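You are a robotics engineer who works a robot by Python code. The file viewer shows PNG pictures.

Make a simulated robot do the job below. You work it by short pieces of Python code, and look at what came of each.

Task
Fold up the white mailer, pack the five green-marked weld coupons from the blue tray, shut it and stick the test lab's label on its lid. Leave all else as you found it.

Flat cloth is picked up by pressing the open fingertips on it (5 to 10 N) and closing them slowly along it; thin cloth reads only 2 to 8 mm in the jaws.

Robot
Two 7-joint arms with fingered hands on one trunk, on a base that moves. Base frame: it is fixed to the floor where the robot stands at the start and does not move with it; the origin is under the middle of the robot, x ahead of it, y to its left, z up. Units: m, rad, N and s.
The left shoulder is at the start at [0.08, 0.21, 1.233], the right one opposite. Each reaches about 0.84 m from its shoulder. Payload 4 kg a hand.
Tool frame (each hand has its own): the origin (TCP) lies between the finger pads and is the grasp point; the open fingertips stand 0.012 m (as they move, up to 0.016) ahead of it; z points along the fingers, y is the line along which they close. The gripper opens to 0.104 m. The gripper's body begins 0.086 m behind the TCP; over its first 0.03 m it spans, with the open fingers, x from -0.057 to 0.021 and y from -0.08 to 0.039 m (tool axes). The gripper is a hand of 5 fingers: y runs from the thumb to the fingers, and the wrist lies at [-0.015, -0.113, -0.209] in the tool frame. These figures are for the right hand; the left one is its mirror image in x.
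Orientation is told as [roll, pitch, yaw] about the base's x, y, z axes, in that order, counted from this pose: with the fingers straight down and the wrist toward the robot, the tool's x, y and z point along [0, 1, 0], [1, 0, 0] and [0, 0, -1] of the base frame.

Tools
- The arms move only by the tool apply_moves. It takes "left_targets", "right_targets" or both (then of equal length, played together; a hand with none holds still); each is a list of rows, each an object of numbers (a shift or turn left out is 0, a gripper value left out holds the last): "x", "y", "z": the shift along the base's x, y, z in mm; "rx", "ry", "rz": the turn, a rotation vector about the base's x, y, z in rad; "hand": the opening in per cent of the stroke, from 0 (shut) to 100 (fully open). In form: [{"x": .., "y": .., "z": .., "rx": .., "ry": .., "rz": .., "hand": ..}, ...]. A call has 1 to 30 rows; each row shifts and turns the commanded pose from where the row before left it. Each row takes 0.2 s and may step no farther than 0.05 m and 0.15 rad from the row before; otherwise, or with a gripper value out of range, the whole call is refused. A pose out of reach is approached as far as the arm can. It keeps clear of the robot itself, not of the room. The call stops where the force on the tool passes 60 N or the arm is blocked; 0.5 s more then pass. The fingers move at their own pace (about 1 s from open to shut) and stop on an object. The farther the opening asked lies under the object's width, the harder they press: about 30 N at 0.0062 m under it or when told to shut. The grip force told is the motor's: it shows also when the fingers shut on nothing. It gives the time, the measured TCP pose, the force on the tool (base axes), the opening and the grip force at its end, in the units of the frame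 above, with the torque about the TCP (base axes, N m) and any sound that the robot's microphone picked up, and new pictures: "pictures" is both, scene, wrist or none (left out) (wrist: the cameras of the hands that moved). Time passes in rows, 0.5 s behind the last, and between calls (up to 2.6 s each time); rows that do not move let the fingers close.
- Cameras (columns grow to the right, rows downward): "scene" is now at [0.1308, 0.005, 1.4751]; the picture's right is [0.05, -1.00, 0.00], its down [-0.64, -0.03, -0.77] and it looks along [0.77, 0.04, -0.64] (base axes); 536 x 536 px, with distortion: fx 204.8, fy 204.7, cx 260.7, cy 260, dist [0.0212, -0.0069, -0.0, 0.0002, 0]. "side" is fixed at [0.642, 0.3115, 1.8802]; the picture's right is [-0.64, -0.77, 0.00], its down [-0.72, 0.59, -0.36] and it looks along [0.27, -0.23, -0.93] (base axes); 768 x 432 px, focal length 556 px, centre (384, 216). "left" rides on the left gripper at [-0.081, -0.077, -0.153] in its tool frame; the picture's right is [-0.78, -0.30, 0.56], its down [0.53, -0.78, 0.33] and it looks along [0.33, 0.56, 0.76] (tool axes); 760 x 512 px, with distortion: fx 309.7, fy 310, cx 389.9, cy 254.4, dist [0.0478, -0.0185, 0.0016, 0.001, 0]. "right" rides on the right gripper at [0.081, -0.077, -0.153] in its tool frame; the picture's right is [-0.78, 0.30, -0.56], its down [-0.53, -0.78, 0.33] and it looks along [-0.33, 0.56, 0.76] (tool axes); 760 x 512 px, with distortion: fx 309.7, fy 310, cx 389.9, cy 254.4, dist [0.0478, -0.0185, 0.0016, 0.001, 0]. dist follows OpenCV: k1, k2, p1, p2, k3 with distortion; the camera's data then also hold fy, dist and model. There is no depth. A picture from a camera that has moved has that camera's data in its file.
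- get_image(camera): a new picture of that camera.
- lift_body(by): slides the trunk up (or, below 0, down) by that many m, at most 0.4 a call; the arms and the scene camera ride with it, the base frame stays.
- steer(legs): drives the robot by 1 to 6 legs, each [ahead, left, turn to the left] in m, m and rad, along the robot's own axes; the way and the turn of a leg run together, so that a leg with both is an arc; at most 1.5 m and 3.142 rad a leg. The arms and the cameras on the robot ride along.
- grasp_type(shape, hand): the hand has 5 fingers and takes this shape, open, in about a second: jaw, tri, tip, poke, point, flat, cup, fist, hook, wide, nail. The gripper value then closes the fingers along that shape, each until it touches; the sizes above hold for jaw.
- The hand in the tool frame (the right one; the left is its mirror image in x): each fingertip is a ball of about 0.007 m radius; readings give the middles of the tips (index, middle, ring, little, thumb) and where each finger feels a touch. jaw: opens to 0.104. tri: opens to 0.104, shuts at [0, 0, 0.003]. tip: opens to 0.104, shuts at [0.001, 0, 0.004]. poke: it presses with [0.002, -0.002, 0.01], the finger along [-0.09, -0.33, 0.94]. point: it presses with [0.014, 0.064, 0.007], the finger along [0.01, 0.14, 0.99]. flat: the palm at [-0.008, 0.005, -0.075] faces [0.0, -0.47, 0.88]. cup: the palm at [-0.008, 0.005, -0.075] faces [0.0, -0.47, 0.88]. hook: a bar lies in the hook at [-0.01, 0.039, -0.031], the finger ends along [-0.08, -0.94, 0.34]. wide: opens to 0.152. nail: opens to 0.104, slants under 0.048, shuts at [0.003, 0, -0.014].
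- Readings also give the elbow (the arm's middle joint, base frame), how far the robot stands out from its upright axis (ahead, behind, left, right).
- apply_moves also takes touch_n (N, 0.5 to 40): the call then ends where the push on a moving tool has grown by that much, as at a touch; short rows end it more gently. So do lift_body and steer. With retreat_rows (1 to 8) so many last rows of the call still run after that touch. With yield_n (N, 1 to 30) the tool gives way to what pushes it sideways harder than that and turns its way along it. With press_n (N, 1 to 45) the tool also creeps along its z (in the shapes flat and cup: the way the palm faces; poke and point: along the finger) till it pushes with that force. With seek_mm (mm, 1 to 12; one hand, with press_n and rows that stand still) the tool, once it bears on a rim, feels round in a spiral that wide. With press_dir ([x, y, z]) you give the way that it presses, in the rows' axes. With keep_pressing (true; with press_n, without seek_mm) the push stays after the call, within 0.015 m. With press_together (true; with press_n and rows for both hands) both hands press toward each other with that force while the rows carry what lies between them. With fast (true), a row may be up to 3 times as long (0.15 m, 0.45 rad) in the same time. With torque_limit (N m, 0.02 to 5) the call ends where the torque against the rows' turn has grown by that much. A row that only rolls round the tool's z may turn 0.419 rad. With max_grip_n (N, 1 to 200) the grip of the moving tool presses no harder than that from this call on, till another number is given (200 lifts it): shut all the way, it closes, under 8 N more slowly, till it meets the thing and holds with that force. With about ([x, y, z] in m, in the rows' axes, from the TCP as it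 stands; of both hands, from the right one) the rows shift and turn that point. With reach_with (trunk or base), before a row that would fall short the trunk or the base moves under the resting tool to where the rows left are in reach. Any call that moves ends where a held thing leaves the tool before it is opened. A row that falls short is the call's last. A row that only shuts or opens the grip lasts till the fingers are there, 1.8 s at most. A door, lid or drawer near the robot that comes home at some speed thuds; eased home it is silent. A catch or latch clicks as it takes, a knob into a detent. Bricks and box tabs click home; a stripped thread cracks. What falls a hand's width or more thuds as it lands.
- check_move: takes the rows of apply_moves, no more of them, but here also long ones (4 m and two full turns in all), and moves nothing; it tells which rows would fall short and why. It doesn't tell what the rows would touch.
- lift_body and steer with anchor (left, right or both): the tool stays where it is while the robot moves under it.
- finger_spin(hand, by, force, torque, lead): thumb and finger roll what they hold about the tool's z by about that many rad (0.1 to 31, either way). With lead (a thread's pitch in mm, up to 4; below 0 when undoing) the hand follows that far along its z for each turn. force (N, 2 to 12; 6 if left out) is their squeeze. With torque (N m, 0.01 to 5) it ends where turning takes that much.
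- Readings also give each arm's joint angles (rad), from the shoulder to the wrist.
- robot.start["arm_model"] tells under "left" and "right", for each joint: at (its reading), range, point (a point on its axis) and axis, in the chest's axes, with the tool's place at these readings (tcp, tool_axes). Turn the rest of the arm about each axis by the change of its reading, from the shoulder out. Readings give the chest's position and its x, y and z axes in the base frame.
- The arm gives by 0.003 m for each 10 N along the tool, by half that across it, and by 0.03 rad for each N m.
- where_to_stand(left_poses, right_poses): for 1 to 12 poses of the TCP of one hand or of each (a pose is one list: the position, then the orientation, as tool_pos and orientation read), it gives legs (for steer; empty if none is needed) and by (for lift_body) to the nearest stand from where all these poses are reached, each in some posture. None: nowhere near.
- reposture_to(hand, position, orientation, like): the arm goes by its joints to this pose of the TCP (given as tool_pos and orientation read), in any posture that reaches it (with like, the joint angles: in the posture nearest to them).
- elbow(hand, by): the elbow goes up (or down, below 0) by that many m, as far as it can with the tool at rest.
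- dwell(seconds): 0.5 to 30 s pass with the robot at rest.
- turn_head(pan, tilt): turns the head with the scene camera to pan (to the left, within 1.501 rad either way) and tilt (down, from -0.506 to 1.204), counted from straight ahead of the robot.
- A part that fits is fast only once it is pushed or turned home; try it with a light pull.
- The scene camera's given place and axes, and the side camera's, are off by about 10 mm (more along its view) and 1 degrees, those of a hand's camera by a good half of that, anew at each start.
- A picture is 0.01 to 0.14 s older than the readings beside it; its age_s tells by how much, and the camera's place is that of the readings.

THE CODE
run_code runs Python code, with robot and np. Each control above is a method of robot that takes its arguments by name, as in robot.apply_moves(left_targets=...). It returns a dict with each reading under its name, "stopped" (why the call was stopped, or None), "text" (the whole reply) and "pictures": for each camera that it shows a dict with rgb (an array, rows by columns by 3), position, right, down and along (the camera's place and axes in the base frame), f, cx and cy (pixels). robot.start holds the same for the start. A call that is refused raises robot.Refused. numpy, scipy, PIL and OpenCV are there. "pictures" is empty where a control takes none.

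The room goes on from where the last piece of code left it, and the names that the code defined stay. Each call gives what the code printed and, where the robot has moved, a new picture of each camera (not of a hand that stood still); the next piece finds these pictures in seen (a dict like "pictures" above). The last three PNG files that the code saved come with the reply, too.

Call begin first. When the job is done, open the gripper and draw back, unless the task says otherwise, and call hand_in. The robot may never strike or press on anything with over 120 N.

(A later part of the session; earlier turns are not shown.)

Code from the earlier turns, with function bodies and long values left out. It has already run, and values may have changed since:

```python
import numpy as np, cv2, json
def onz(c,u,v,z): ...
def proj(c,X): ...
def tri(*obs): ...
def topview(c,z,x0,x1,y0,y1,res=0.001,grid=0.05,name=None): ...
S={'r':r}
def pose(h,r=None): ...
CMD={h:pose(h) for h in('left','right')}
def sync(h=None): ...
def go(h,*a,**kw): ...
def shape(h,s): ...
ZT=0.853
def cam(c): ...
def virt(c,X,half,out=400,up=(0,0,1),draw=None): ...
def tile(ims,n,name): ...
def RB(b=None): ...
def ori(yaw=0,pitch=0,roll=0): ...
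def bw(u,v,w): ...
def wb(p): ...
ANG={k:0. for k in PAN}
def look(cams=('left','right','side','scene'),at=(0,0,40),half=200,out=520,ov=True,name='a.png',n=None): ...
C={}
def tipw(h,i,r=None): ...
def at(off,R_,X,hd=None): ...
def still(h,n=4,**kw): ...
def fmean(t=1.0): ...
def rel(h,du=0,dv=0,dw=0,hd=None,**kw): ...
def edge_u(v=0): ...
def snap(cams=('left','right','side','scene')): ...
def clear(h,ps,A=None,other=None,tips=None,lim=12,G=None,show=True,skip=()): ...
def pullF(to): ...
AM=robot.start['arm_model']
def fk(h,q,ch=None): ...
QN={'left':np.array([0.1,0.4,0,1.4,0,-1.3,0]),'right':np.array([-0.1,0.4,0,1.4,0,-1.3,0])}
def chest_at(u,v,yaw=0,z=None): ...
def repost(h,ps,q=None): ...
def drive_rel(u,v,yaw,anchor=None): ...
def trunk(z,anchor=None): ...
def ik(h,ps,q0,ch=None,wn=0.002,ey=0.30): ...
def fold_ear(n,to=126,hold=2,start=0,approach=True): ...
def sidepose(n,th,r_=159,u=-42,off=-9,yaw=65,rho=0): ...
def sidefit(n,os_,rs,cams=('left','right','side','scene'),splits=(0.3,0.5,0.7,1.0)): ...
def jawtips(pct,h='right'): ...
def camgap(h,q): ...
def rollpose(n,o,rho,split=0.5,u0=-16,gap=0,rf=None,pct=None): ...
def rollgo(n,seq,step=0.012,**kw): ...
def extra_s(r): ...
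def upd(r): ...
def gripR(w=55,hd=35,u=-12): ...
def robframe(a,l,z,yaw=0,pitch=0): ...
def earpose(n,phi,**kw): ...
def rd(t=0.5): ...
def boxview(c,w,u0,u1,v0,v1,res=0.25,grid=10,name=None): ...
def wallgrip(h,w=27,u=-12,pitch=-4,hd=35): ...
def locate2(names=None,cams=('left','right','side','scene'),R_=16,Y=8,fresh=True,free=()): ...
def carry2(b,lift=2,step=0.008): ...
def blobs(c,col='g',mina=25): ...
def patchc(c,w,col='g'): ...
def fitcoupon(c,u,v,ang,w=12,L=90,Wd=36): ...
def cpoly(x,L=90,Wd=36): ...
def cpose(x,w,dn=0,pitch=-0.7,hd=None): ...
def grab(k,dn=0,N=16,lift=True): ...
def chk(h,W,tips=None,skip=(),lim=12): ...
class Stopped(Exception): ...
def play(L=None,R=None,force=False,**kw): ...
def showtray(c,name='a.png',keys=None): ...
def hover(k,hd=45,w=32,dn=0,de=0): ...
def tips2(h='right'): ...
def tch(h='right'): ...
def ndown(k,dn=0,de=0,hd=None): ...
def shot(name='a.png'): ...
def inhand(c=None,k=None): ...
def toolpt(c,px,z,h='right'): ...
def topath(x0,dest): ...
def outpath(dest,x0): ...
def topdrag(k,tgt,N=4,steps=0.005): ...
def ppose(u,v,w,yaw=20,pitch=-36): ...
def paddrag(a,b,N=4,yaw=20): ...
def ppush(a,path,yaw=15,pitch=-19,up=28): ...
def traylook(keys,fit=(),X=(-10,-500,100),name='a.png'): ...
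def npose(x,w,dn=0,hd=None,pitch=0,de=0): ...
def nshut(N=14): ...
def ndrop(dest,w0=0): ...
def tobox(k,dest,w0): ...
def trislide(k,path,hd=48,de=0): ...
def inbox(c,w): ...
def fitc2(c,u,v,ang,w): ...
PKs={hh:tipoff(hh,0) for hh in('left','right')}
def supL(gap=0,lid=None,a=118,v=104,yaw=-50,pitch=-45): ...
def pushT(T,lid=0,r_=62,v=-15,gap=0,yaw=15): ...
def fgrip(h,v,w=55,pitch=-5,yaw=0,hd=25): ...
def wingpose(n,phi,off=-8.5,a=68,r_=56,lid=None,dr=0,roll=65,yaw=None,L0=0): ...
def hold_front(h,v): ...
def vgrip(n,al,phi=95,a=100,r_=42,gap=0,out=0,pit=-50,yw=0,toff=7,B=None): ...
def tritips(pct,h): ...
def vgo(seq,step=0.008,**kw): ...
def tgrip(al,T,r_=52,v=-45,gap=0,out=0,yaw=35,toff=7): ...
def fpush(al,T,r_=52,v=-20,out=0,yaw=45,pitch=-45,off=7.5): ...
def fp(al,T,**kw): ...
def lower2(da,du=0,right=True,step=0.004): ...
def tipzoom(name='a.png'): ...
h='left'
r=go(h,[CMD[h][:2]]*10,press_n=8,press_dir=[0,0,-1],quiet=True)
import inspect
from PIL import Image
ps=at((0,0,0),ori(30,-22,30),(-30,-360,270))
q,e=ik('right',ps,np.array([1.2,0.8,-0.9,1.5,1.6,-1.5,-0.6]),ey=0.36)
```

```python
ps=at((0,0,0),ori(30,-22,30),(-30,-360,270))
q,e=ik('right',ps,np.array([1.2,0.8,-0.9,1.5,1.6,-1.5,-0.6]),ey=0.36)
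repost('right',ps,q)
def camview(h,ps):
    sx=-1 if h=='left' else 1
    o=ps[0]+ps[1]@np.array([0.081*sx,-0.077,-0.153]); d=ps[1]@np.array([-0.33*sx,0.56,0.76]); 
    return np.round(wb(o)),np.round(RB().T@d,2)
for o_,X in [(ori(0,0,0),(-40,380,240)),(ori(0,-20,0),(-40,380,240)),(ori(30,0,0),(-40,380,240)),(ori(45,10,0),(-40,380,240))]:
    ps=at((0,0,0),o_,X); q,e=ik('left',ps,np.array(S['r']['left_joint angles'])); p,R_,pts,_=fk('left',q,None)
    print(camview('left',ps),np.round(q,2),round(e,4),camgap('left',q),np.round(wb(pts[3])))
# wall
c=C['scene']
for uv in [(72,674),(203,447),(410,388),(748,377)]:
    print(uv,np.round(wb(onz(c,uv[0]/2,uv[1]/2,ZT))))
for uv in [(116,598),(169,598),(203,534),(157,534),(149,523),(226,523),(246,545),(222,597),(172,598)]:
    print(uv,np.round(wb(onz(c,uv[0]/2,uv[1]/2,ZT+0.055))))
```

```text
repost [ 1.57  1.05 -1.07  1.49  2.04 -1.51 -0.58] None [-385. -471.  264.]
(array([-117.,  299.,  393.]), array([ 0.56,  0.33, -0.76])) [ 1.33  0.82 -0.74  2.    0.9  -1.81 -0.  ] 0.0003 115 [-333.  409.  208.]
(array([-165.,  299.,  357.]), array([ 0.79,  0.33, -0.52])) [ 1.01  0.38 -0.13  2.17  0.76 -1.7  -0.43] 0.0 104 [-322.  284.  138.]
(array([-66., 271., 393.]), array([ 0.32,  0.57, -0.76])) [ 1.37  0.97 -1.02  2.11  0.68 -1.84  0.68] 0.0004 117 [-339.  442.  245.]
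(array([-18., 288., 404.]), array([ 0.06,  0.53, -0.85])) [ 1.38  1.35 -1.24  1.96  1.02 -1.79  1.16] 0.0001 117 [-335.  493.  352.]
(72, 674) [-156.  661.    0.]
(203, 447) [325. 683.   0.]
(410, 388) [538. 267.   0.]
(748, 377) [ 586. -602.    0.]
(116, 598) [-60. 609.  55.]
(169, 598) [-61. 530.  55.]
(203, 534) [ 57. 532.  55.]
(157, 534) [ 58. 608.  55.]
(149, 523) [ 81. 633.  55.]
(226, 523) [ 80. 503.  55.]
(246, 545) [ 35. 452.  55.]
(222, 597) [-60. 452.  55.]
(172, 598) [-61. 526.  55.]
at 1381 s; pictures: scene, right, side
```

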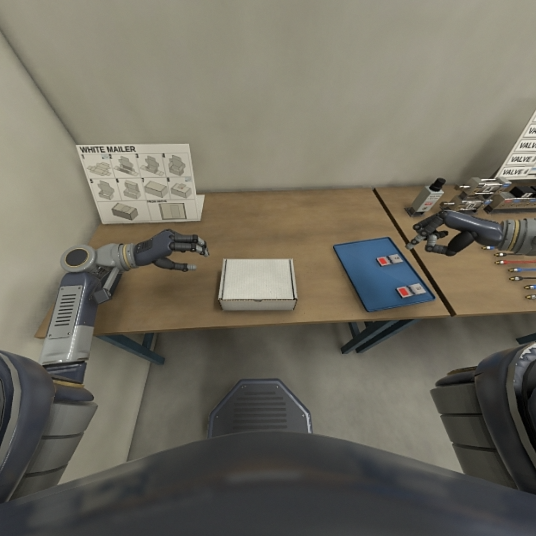

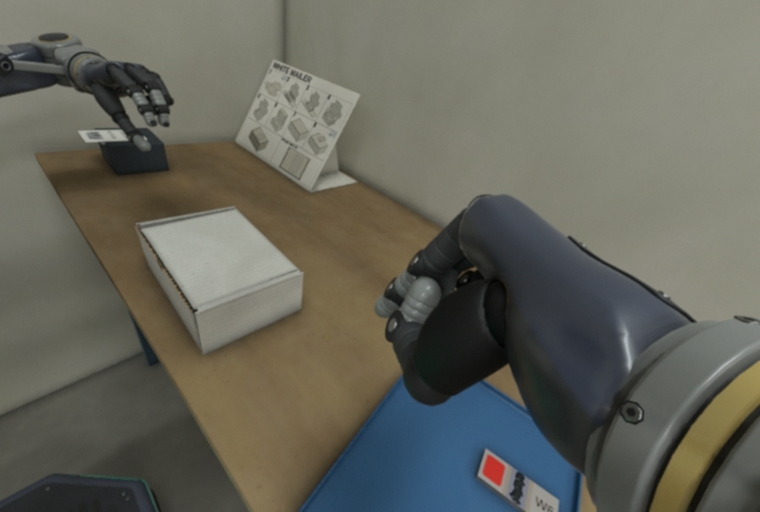

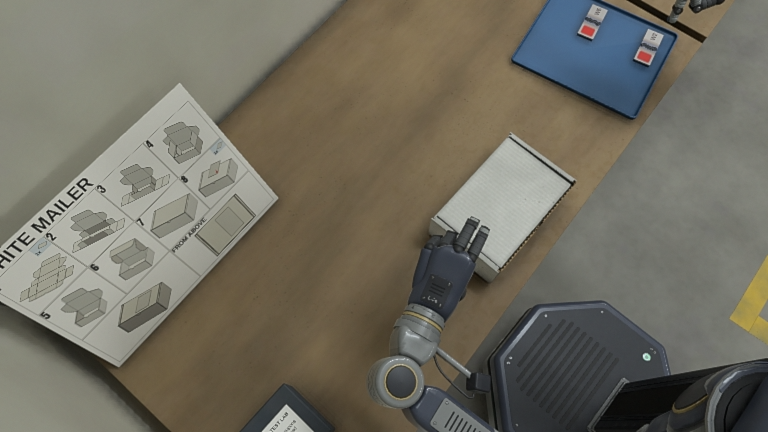

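```python
ps1=at((0,0,0),ori(-35,-30,0),(-40,230,250))
ps2=at((0,0,0),ori(10,-5,0),(-30,390,230))
chk('left',[ps1,ps2])
go('left',[ps1,ps2])
snap(); print(S['r']['left_joint angles'],np.round(wb(S['r']['left_elbow'])))
O1={k:C[k] for k in C}
ims=[virt(C[c],bw(0,520,60),0.13,700)['rgb'] for c in ['left','right','side','scene']]
tile(ims,2,'a.png')
```

```text
q end [ 1.17  0.63 -0.55  2.06  0.61 -1.81 -0.03]
L p [0.7208 0.2906 1.0826] o [ 0.1 -4.9 18.9] F [0.9, 0.7, -0.2] w 0.0503 g 0.0
  | left joints allow a turn about the tool's z of: [3.142, -0.873]
[1.482, 0.819, -0.939, 2.072, 0.813, -1.637, 0.176] [-366.  412.  211.]
at 1385 s; pictures: scene, left, side, a.png
```

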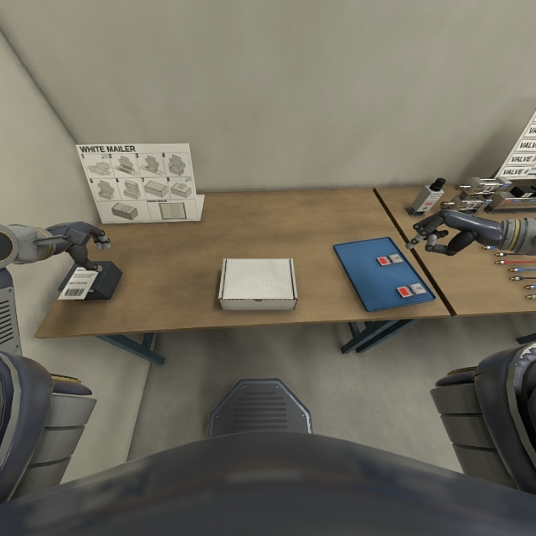

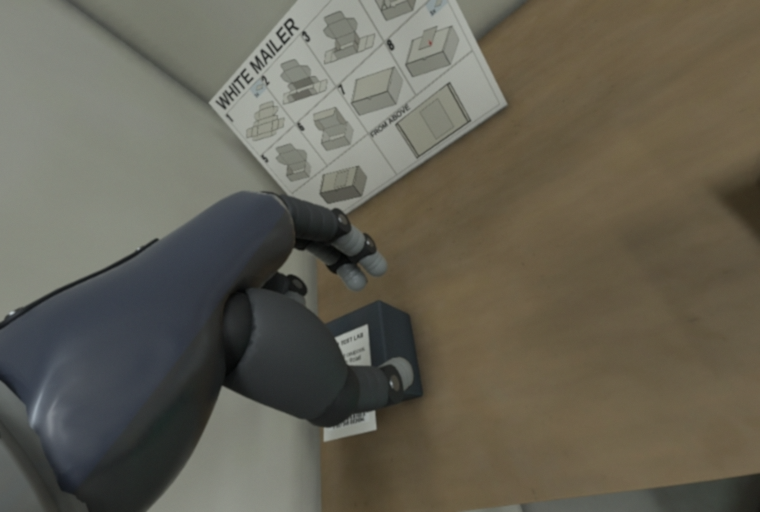

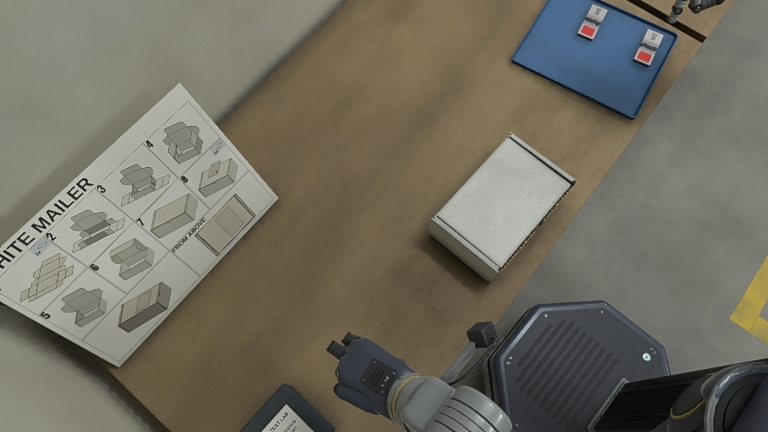

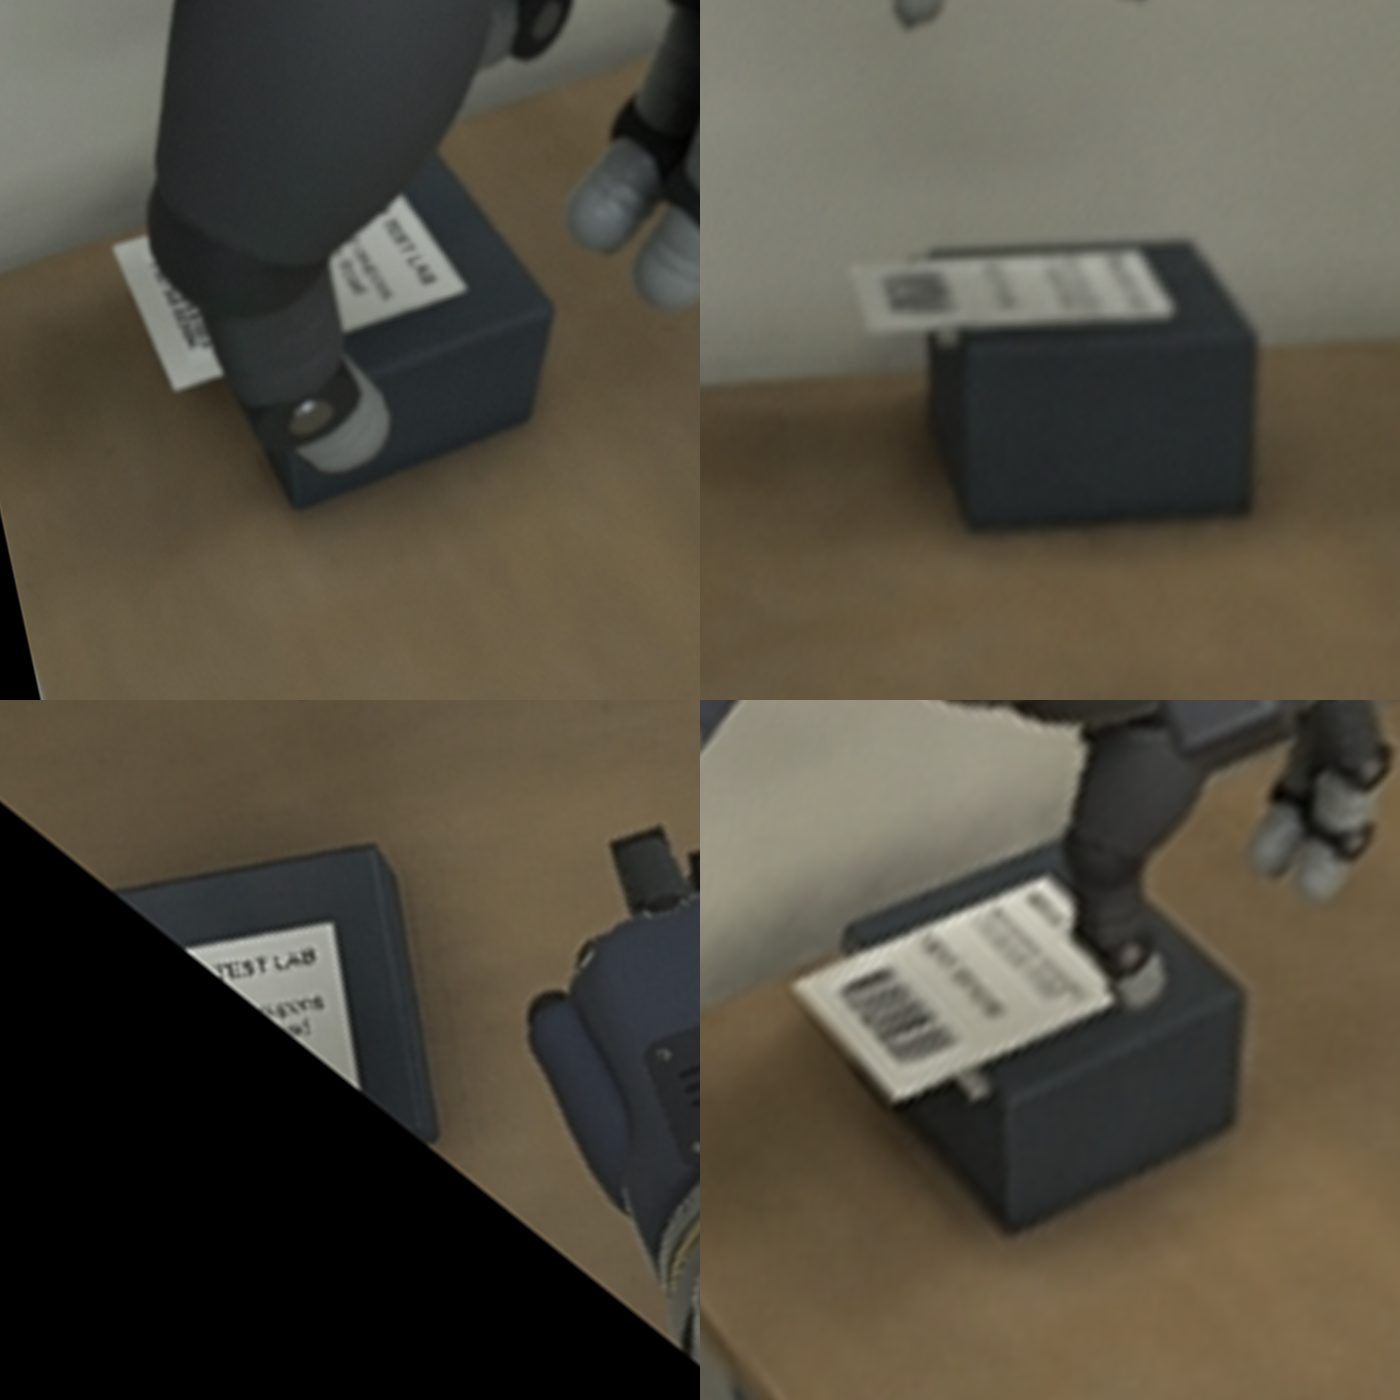

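```python
VV={c:virt(C[c],bw(0,520,60),0.13,700) for c in ['left','right','side','scene']}
def T_(d):
    X,e=tri(*[(VV[c],u,v) for c,(u,v) in d.items()]); return np.round(wb(X),1),e
print('near right',T_({'left':(176,392),'right':(168,332),'scene':(195,403)}))
print('near left',T_({'left':(113,246),'right':(148,264),'scene':(90,285)}))
print('far right',T_({'left':(467,289),'right':(475,316),'side':(333,223)}))
print('far left',T_({'left':(402,196),'right':(441,251),'scene':(345,176)}))
print('disp top far right',T_({'left':(552,310),'right':(556,338),'side':(377,146),'scene':(543,290)}))
print('disp bottom far right',T_({'left':(531,420),'right':(552,513),'scene':(536,424)}))
print('disp bottom near right',T_({'left':(297,509),'right':(270,529),'scene':(310,533)}))
print('disp top near right',T_({'right':(265,345),'scene':(308,400)}))
print('disp top near left',T_({'right':(228,248),'scene':(143,223)}))
# card
v=virt(C['left'],onz(C['left'],434,120,ZT+0.03),0.09,900); Image.fromarray(v['rgb']).save('a.png')
```

```text
near right (array([-67.2, 518.4,  71. ]), [0.001, 0.0005, 0.0009])
near left (array([-68.2, 593.5,  73. ]), [0.0013, 0.0005, 0.0014])
far right (array([ 46.7, 518.2,  72.5]), [0.0015, 0.0009, 0.0009])
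far left (array([ 44.7, 580.8,  76.6]), [0.0074, 0.0009, 0.0074])
disp top far right (array([ 72.6, 498.3,  69.7]), [0.0014, 0.0013, 0.0012, 0.0007])
disp bottom far right (array([ 74.2, 499.1,  -1.5]), [0.0006, 0.0007, 0.0004])
disp bottom near right (array([-32.6, 498.8,  -1. ]), [0.0006, 0.0006, 0.0005])
disp top near right (array([-34.6, 494.7,  72.9]), [0.0002, 0.0002])
disp top near left (array([-34.8, 613. ,  72.3]), [0.0002, 0.0002])
at 1385 s; pictures: a.png
```

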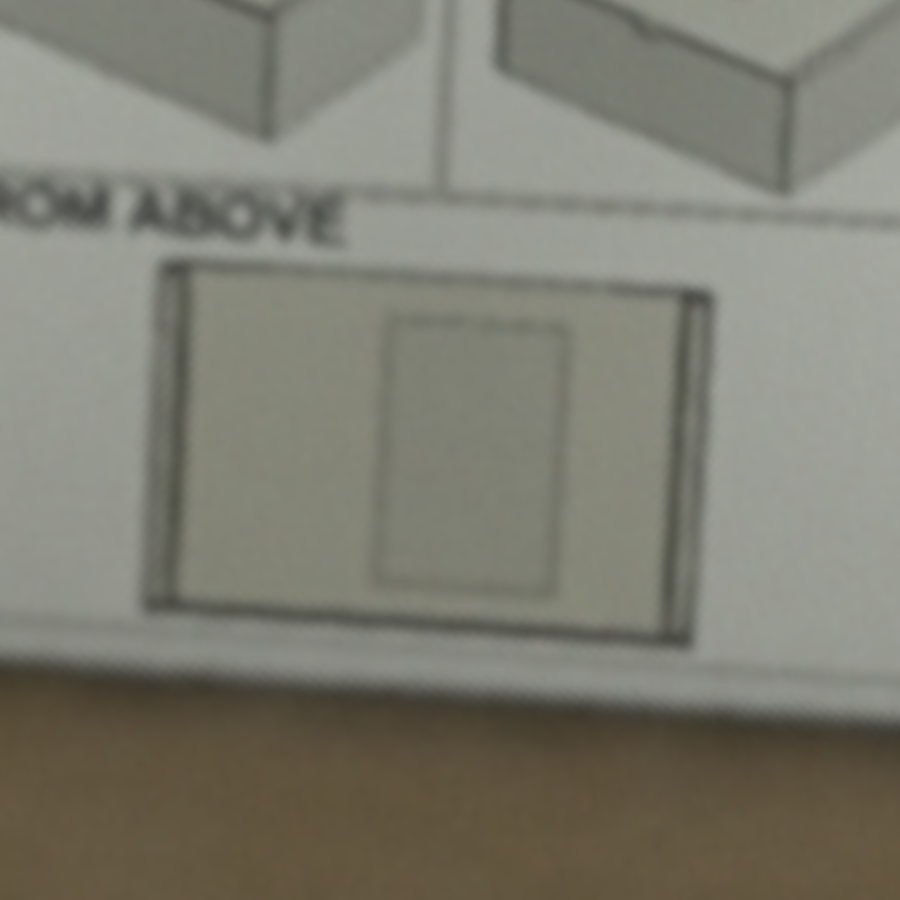

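```python
print(np.round(np.array(AM['left']['range']).T,2), QN['left'], edge_u(556), edge_u(0))
TT=np.array([[-0.009,0.007,0.004],[0.009,0.007,0.004],[0.0249,-0.0062,-0.0547],[0.0362,-0.0077,-0.062],[0,-0.008,0.003]])
pk=at((0,0,4),ori(0,-82,0),(-54,556,72))
pl=at((0,0,4),ori(0,-70,0),(-40,-19,118))
clear('left',pk,tips=TT,lim=40); clear('left',pl,tips=TT,lim=40)
for bu,bv,z in [(-620,200,1.28),(-620,200,1.15),(-620,200,1.05),(-680,250,1.15),(-680,250,1.05),(-650,150,1.1)]:
    ch=chest_at(bu,bv,0,z); q,e=ik('left',pk,QN['left'],ch,ey=0.27); pts=fk('left',q,ch)[2]
    print('pick',bu,bv,z,np.round(q,2),round(e,4),camgap('left',q),np.round(wb(pts[3])))
for bu,bv,z in [(-620,-100,1.28),(-620,-100,1.15),(-620,-150,1.2),(-580,-150,1.2),(-620,0,1.2)]:
    ch=chest_at(bu,bv,0,z); q,e=ik('left',pl,QN['left'],ch,ey=0.3); pts=fk('left',q,ch)[2]
    print('place',bu,bv,z,np.round(q,2),round(e,4),camgap('left',q),np.round(wb(pts[3])))
    for o_ in [ori(45,-20,0),ori(60,-20,0),ori(45,-20,20)]:
        pr=at(PKs['right'],o_,(30,-19,90)); q,e=ik('right',pr,QN['right'],ch,ey=0.33); print('    R',np.round(q,2),round(e,4),camgap('right',q))
print(PKs)
```

```text
[[-1.87 -1.15 -2.57  0.03 -2.86 -2.01 -3.  ]
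 [ 1.87  2.16  2.57  2.57  2.86  2.01  3.  ]] [ 0.1  0.4  0.   1.4  0.  -1.3  0. ] -147.53911161319337 -121.2836764177147
L clear: thb-table:37
L clear: thb-F:13 thb-lid:13 thb-T:14 thbT-lid:19 thbT-T:32 thbT-F:33 idxT-lid:33 midT-lid:33
pick -620 200 1.28 [ 0.94  0.23 -0.58  0.81 -0.28  1.15  0.42] 0.0 117 [-521.  458.  132.]
pick -620 200 1.15 [ 1.52  0.18 -1.14  1.39 -0.38  0.72  0.63] 0.0001 117 [-558.  456.    1.]
pick -620 200 1.05 [ 1.13  0.17 -0.65  1.68  2.31 -0.5  -2.03] 0.0 117 [-539.  446. -101.]
pick -680 250 1.15 [ 0.85  0.24 -0.67  1.27 -0.17  0.65  0.36] 0.0 117 [-575.  510.    2.]
pick -680 250 1.05 [ 0.78  0.28 -0.55  1.56 -0.43  0.35  0.65] 0.0 117 [-563.  513.  -96.]
pick -650 150 1.1 [ 0.78  0.28 -0.2   1.35  2.37 -0.72 -2.15] 0.0 117 [-530.  407.  -46.]
place -620 -100 1.28 [ 0.88  0.3  -1.66  1.33  1.24  0.89 -0.94] 0.0 117 [-499.  193.  142.]
    R [ 0.18  1.14 -1.51  0.95  1.17 -0.38  0.01] 0.0001 117
    R [ 0.14  1.16 -1.44  0.74  1.95 -0.53 -0.92] 0.0001 117
    R [ 0.12  1.15 -1.41  0.61  2.21 -0.61 -0.87] 0.0002 117
place -620 -100 1.15 [ 0.84  0.34 -1.52  1.73 -1.48 -0.72  1.65] 0.0 117 [-492.  197.   14.]
    R [ 0.24  1.37 -1.43  1.12  1.21 -0.62  0.14] 0.0001 117
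    R [ 0.21  1.38 -1.39  0.94  1.77 -0.68 -0.56] 0.0001 117
    R [ 0.22  1.34 -1.36  0.86  1.95 -0.7  -0.43] 0.0001 117
place -620 -150 1.2 [-0.68 -0.03  0.43  1.65  0.79  0.34 -0.82] 0.0001 117 [-568.   70.   48.]
    R [ 0.08  1.32 -1.5   0.97  1.13 -0.5   0.23] 0.0001 117
    R [ 0.05  1.33 -1.46  0.79  1.83 -0.56 -0.61] 0.0002 117
    R [ 0.06  1.3  -1.44  0.7   2.06 -0.59 -0.54] 0.0002 117
place -580 -150 1.2 [-1.22 -0.24  0.77  1.76  1.17  0.54 -1.08] 0.0 117 [-545.  135.   59.]
    R [ 0.15  1.29 -1.52  1.18  0.9  -0.57  0.47] 0.0001 117
    R [ 0.15  1.29 -1.48  1.03  1.57 -0.54 -0.34] 0.0001 117
    R [ 0.17  1.25 -1.46  0.97  1.81 -0.53 -0.28] 0.0001 117
place -620 0 1.2 [ 0.28  0.68 -1.63  1.42 -1.23 -1.3   1.83] 0.0 117 [-365.  282.  116.]
    R [ 0.4   0.99 -1.03  1.2   1.09 -0.81 -0.31] 0.0 117
    R [ 0.37  1.08 -1.02  0.99  1.51 -0.92 -0.8 ] 0.0 116
    R [ 0.36  1.09 -1.01  0.87  1.68 -0.94 -0.64] 0.0 117
{'left': array([-2.4,  0.9,  2.2]), 'right': array([ 1.7, -1.5,  2.7])}
at 1385 s; pictures: none, as the robot has not moved
```

```python
rel('left',0,-80,20)
drive_rel(-730,0,0)
trunk(1.2)
print(np.round(wb(pose('left')[0])),np.round(wb(pose('right')[0])))
ps=at((0,0,4),ori(0,-80,0),(-190,300,150))
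q,e=ik('left',ps,np.array([0.9,0.25,-0.65,1.15,-0.2,0.85,0.4]),ey=0.27); print(np.round(q,2),e,np.round(wb(fk('left',q,None)[2][3])))
```

```text
L p [0.7353 0.2096 1.103 ] o [ 0.2 -4.9 18.9] F [-0.1, -0.3, 0.0] w 0.0503 g 0.1
  | left joints allow a turn about the tool's z of: [2.967, -1.222]
base [-731.    2.    0.] 0.0 None
chest z 1.201 None
[-310.  315.  178.] [-312. -354.  197.]
[-0.91 -0.25  1.1   1.67 -0.11  0.52  0.38] 2.599507385842341e-05 [-716.  265.   60.]
at 1390 s; pictures: scene, right, left, side
```

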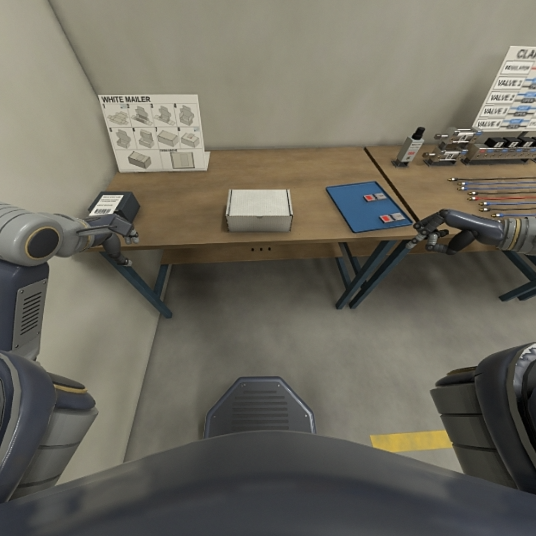

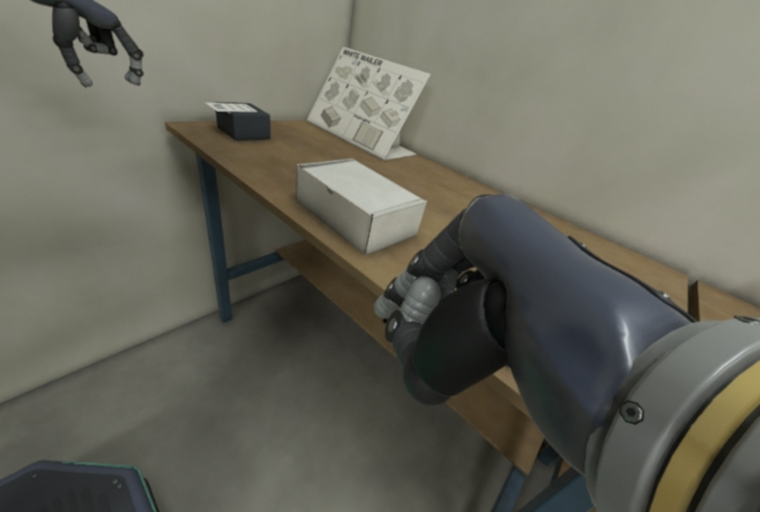

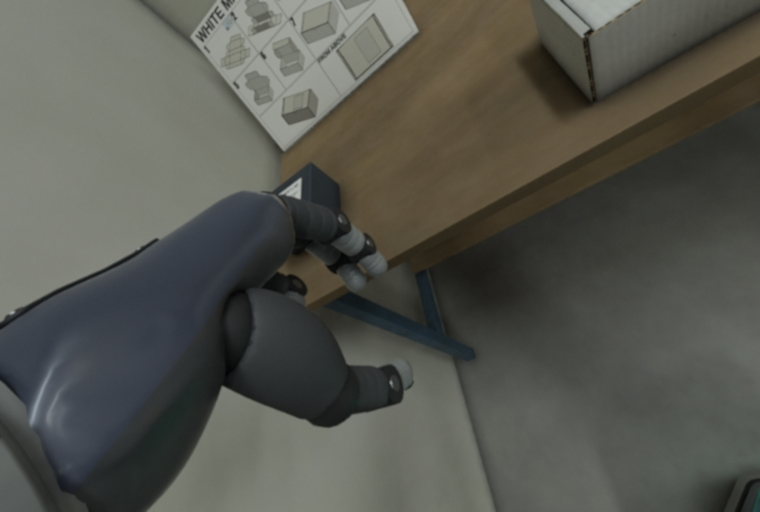

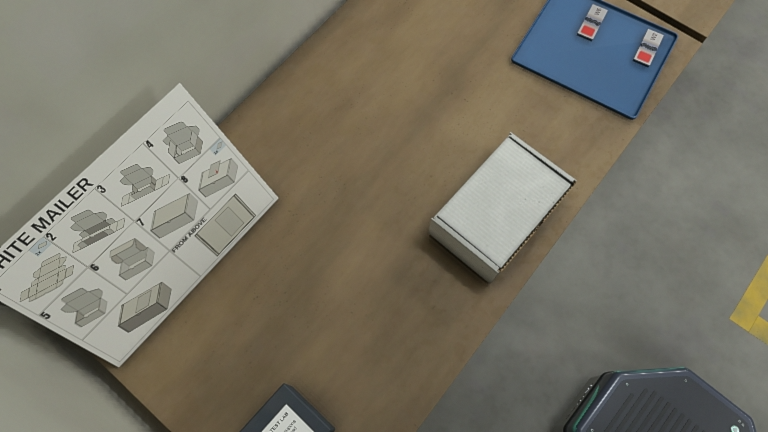

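```python
ps=at((0,0,4),ori(0,-80,0),(-150,310,140))
q,e=ik('left',ps,np.array([0.9,0.4,-0.9,1.3,0.1,0.7,0.2]),ey=0.33); print(np.round(q,2),e,np.round(wb(fk('left',q,None)[2][3])))
if e<0.002 and q[0]>0: repost('left',ps,q)
print(S['r']['stands out'])
```

```text
[ 1.64  0.45 -1.7   1.51  0.48  0.58 -0.04] 0.00018916148354367263 [-679.  340.   79.]
Traceback (most recent call last):
  File "code179", line 3, in <module>
    if e<0.002 and q[0]>0: repost('left',ps,q)
                           ~~~~~~^^^^^^^^^^^^^
  File "code57", line 4, in repost
    r=upd(robot.reposture_to(hand=h,position=[float(x) for x in ps[0]],orientation=[float(x) for x in torpy(ps[1])],like=[float(x) for x in q])); sync(h)
          ~~~~~~~~~~~~~~~~~~^^^^^^^^^^^^^^^^^^^^^^^^^^^^^^^^^^^^^^^^^^^^^^^^^^^^^^^^^^^^^^^^^^^^^^^^^^^^^^^^^^^^^^^^^^^^^^^^^^^^^^^^^^^^^^^^^^^
Refused: it found no way there; nothing moved
at 1390 s; pictures: scene, side
```

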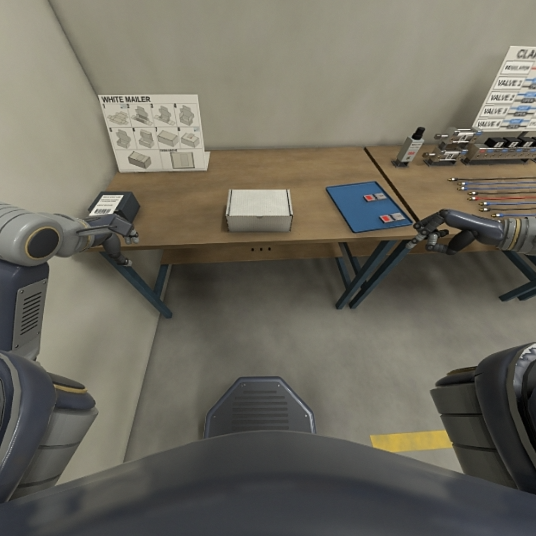

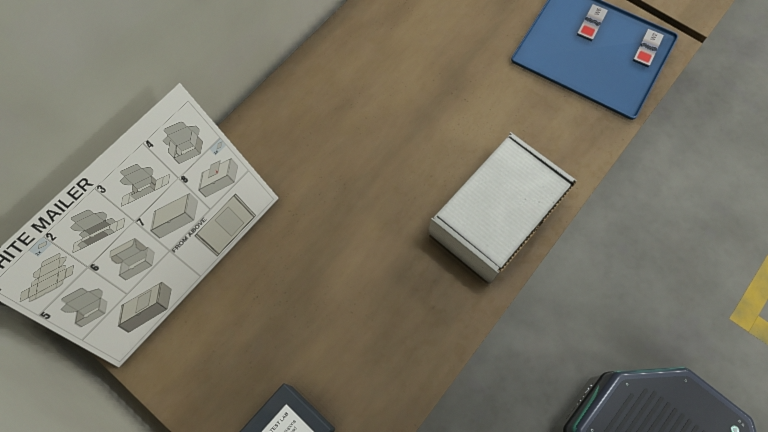

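```python
p1=at((0,0,4),ori(0,-40,0),(-220,310,165))
p2=at((0,0,4),ori(0,-80,0),(-150,310,150))
chk('left',[p1,p2])
go('left',[p1,p2])
print(S['r']['left_joint angles'],np.round(wb(S['r']['left_elbow'])),S['r']['stands out'],S['r']['chest position'])
```

```text
q end [ 1.33  0.09 -1.    1.55  2.62 -0.55 -2.46]
L p [0.6105 0.1915 1.0009] o [  1.  -79.9   8.1] F [-0.5, -0.7, 0.1] w 0.0503 g 0.0
  | left joints allow a turn about the tool's z of: [5.411, -0.175]
[1.382, 0.079, -1.044, 1.546, 2.618, -0.56, -2.468] [-663.  226.   47.] [0.595, 0.27, 0.377, 0.6] [0.0946, -0.2063, 1.2018]
at 1393 s; pictures: scene, left, side
```

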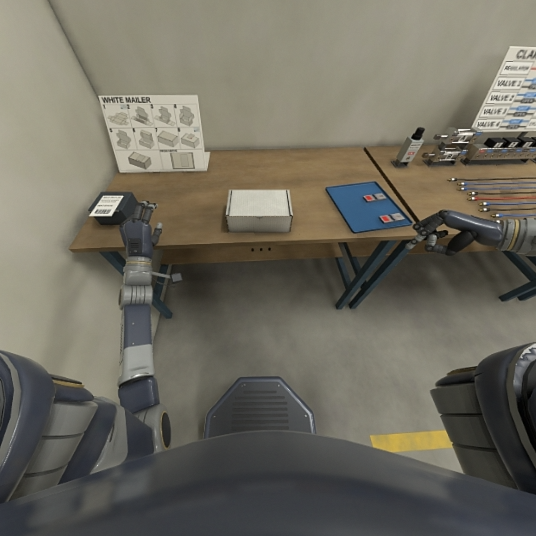

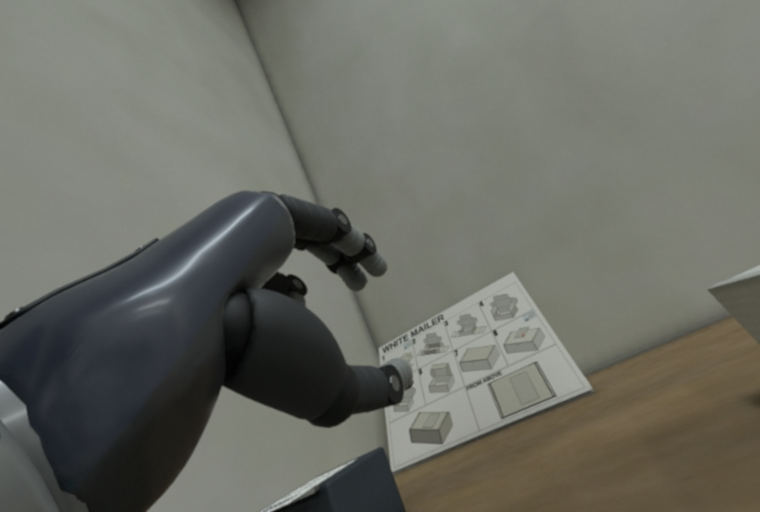

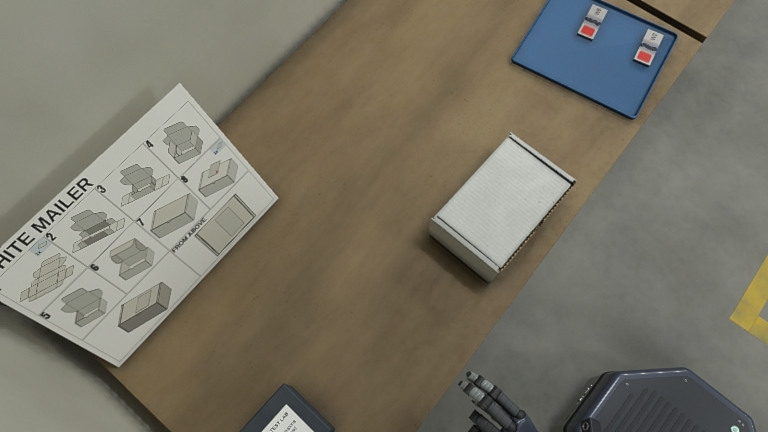

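```python
q0=np.array(S['r']['left_joint angles'])
pk=at((0,0,4),ori(0,-82,0),(-54,556,72)); pk0=at((0,0,4),ori(0,-82,0),(-130,556,72))
pl=at((0,0,4),ori(0,-70,0),(-40,-19,118))
for bu,bv,z in [(-680,200,1.2),(-680,200,1.12),(-700,240,1.12),(-650,200,1.12),(-660,150,1.12)]:
    ch=chest_at(bu,bv,0,z)
    for p_ in (pk0,pk):
        q,e=ik('left',p_,q0,ch,ey=0.27,wn=0.0005); pts=fk('left',q,ch)[2]
        print('pick',bu,bv,z,np.round(q,2),round(e,4),camgap('left',q),np.round(wb(pts[3])))
for bu,bv,z in [(-620,-200,1.2),(-620,-260,1.2),(-620,-200,1.12),(-600,-260,1.15),(-620,-100,1.15)]:
    ch=chest_at(bu,bv,0,z); q,e=ik('left',pl,q0,ch,ey=0.3,wn=0.0005); pts=fk('left',q,ch)[2]
    print('place',bu,bv,z,np.round(q,2),round(e,4),camgap('left',q),np.round(wb(pts[3])))
    for o_ in [ori(45,-20,0),ori(60,-20,0)]:
        pr=at(PKs['right'],o_,(30,-19,90)); q,e=ik('right',pr,QN['right'],ch,ey=0.33); print('    R',np.round(q,2),round(e,4),camgap('right',q))
```

```text
pick -680 200 1.2 [ 1.32  0.09 -0.81  1.25  2.62 -0.92 -2.49] 0.0001 117 [-613.  425.   47.]
pick -680 200 1.2 [ 0.46  0.29  0.    1.    2.62 -0.91 -2.56] 0.0001 117 [-543.  439.   54.]
pick -680 200 1.12 [ 1.62  0.1  -1.13  1.53  2.52 -0.69 -2.3 ] 0.0002 117 [-621.  430.  -32.]
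pick -680 200 1.12 [ 0.69  0.27 -0.3   1.29  2.62 -0.65 -2.43] 0.0 117 [-558.  455.  -26.]
pick -700 240 1.12 [ 1.4   0.07 -1.03  1.54  2.62 -0.61 -2.46] 0.0001 117 [-637.  464.  -33.]
pick -700 240 1.12 [ 0.36  0.27 -0.03  1.28  2.62 -0.61 -2.53] 0.0001 117 [-564.  472.  -27.]
pick -650 200 1.12 [-0.8  -0.17  1.27  1.61  2.62 -0.69 -2.34] 0.0001 117 [-625.  437.  -27.]
pick -650 200 1.12 [ 0.96  0.2  -0.55  1.39  2.62 -0.65 -2.4 ] 0.0 117 [-556.  451.  -30.]
pick -660 150 1.12 [ 1.62  0.16 -1.    1.48  2.46 -0.79 -2.16] 0.0001 117 [-601.  397.  -30.]
pick -660 150 1.12 [ 0.86  0.31 -0.34  1.26  2.51 -0.74 -2.28] 0.0 117 [-540.  419.  -24.]
place -620 -200 1.2 [ 1.26 -0.16 -1.17  1.67  2.63 -0.27 -2.76] 0.0004 117 [-576.  -36.   52.]
    R [-0.08  1.33 -1.49  0.83  1.11 -0.49  0.27] 0.0003 117
    R [-0.11  1.35 -1.45  0.64  1.84 -0.54 -0.6 ] 0.0003 117
place -620 -260 1.2 [-0.41 -0.04  0.56  1.66  2.62 -0.28 -2.57] 0.0003 117 [-574.  -48.   48.]
    R [-0.31  1.35 -1.44  0.57  1.16 -0.47  0.22] 0.0005 117
    R [-0.35  1.37 -1.4   0.35  1.92 -0.55 -0.7 ] 0.0007 117
place -620 -200 1.12 [ 1.34  0.3  -1.6   1.88  1.81  0.34 -1.6 ] 0.0 117 [-542.  100.  -19.]
    R [-0.06  1.5  -1.5   0.89  1.24 -0.61  0.28] 0.0003 117
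    R [-0.08  1.5  -1.47  0.71  1.83 -0.64 -0.45] 0.0003 117
place -600 -260 1.15 [-0.9  -0.14  0.99  1.86  2.62 -0.1  -2.48] 0.0002 117 [-568.  -20.    2.]
    R [-0.24  1.44 -1.49  0.77  1.09 -0.58  0.4 ] 0.0004 117
    R [-0.24  1.45 -1.47  0.61  1.74 -0.57 -0.38] 0.0005 117
place -620 -100 1.15 [ 1.49 -0.49 -1.49  1.74  2.3  -0.2  -2.79] 0.0011 117 [-574.  -31.   34.]
    R [ 0.24  1.37 -1.43  1.12  1.21 -0.62  0.14] 0.0001 117
    R [ 0.21  1.38 -1.39  0.94  1.77 -0.68 -0.56] 0.0001 117
at 1393 s; pictures: none, as the robot has not moved
```

```python
for pit in (-70,-65,-60,-55,-50):
  for yw in (0,8,15):
    p_=at((0,0,4),ori(yw,pit,0),(-170,310,150))
    q,e=ik('left',p_,q0,None,ey=0.23,wn=0.0002); print(pit,yw,np.round(q,2),round(e,4))
```

```text
-70 0 [-0.99 -0.11  1.35  1.75  2.12 -0.36 -1.94] 0.0
-70 8 [-0.62 -0.1   0.88  1.78  2.61 -0.18 -2.51] 0.0
-70 15 [ 1.24 -0.13 -0.93  1.8   2.62 -0.17 -2.71] 0.0002
-65 0 [-1.1  -0.1   1.47  1.81  1.67 -0.34 -1.49] 0.0
-65 8 [-0.83 -0.11  1.08  1.85  1.54 -0.08 -1.42] 0.0
-65 15 [-0.78 -0.11  0.92  1.86 -1.42 -0.14  1.48] 0.0
-60 0 [ 1.62  0.05 -1.2   1.86  1.23 -0.43 -1.1 ] 0.0001
-60 8 [-1.02 -0.1   1.28  1.9   0.57 -0.2  -0.46] 0.0
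-60 15 [-0.97 -0.09  1.12  1.91  2.56  0.22 -2.5 ] 0.0
-55 0 [ 1.38  0.09 -0.98  1.9   0.94 -0.5  -0.77] 0.0
-55 8 [ 1.62  0.05 -1.32  1.94  0.45 -0.37 -0.37] 0.0001
-55 15 [ 1.69  0.23 -1.64  1.95  2.62  0.43 -2.42] 0.0011
-50 0 [ 0.93  0.12 -0.53  1.93  0.75 -0.63 -0.6 ] 0.0
-50 8 [ 1.16  0.09 -0.88  1.97  0.3  -0.52 -0.2 ] 0.0
-50 15 [ 1.54  0.4  -1.58  1.98  2.69  0.62 -2.35] 0.0009
at 1393 s; pictures: none, as the robot has not moved
```

```python
for yw,pit in [(-3,-70),(-2,-60),(9,-54),(10,-82),(0,-82)]:
    go('left',at((0,0,4),ori(yw,pit,0),(-170,310,150)),quiet=True,astep=0.08); print(yw,pit,S['r']['left_joint angles'])
```

```text
-3 -70 [1.557, -0.01, -1.063, 1.726, 1.887, -0.555, -1.773]
-2 -60 [1.524, 0.045, -1.075, 1.847, 1.314, -0.494, -1.178]
9 -54 [1.403, 0.017, -1.098, 1.95, 0.414, -0.394, -0.37]
10 -82 [1.569, -0.154, -1.133, 1.611, 2.581, -0.588, -2.658]
0 -82 [1.501, -0.024, -1.049, 1.569, 2.463, -0.675, -2.368]
at 1399 s; pictures: scene, left, side
```

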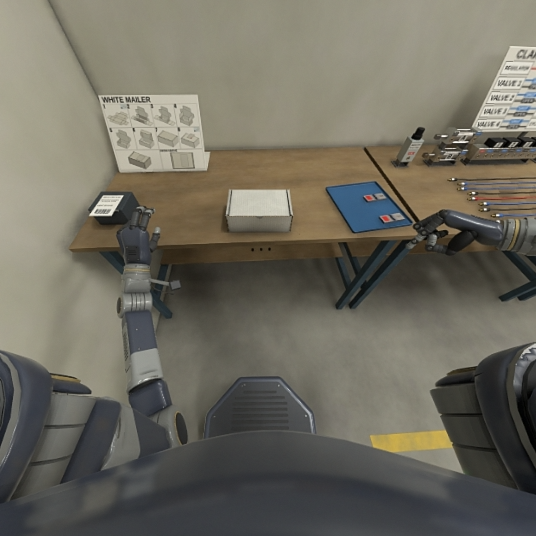

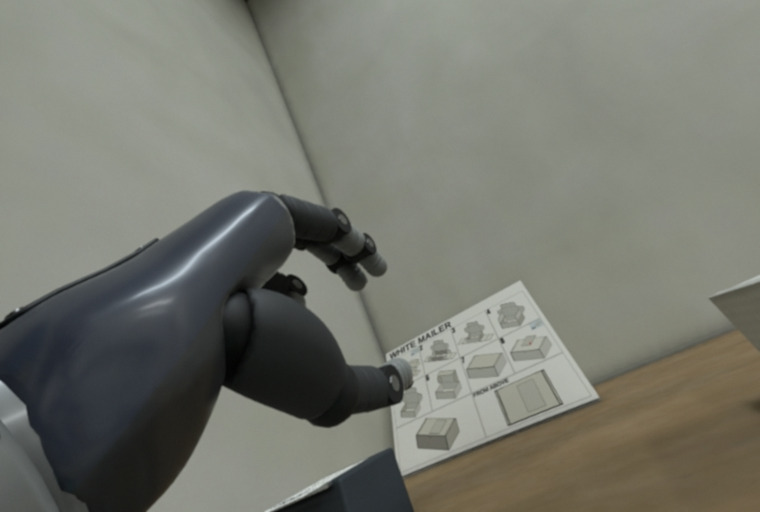

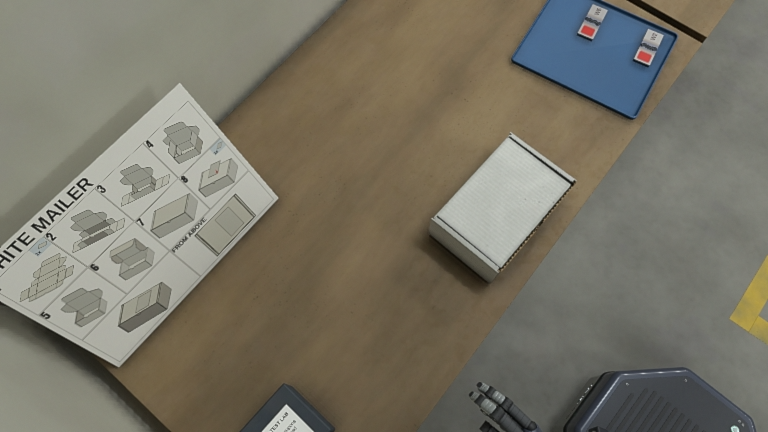

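```python
for yw,pit in [(-3,-70),(-2,-60),(9,-54)]:
    go('left',at((0,0,4),ori(yw,pit,0),(-170,310,150)),quiet=True,astep=0.08)
print(S['r']['left_joint angles'])
ps=at((0,0,4),ori(0,-82,0),(-160,310,160))
q,e=ik('left',ps,np.array([1.4,0.1,-1.1,1.6,-0.4,0.6,0.5]),ey=0.25,wn=0.0003); print(np.round(q,2),e)
repost('left',ps,q)
```

```text
[1.328, 0.017, -1.021, 1.953, 0.408, -0.401, -0.363]
[ 1.62  0.1  -1.3   1.57 -0.44  0.57  0.62] 0.00011247716342818014
Traceback (most recent call last):
  File "code184", line 6, in <module>
    repost('left',ps,q)
    ~~~~~~^^^^^^^^^^^^^
  File "code57", line 4, in repost
    r=upd(robot.reposture_to(hand=h,position=[float(x) for x in ps[0]],orientation=[float(x) for x in torpy(ps[1])],like=[float(x) for x in q])); sync(h)
          ~~~~~~~~~~~~~~~~~~^^^^^^^^^^^^^^^^^^^^^^^^^^^^^^^^^^^^^^^^^^^^^^^^^^^^^^^^^^^^^^^^^^^^^^^^^^^^^^^^^^^^^^^^^^^^^^^^^^^^^^^^^^^^^^^^^^^
Refused: it found no way there; nothing moved
at 1402 s; pictures: scene, left, side
```

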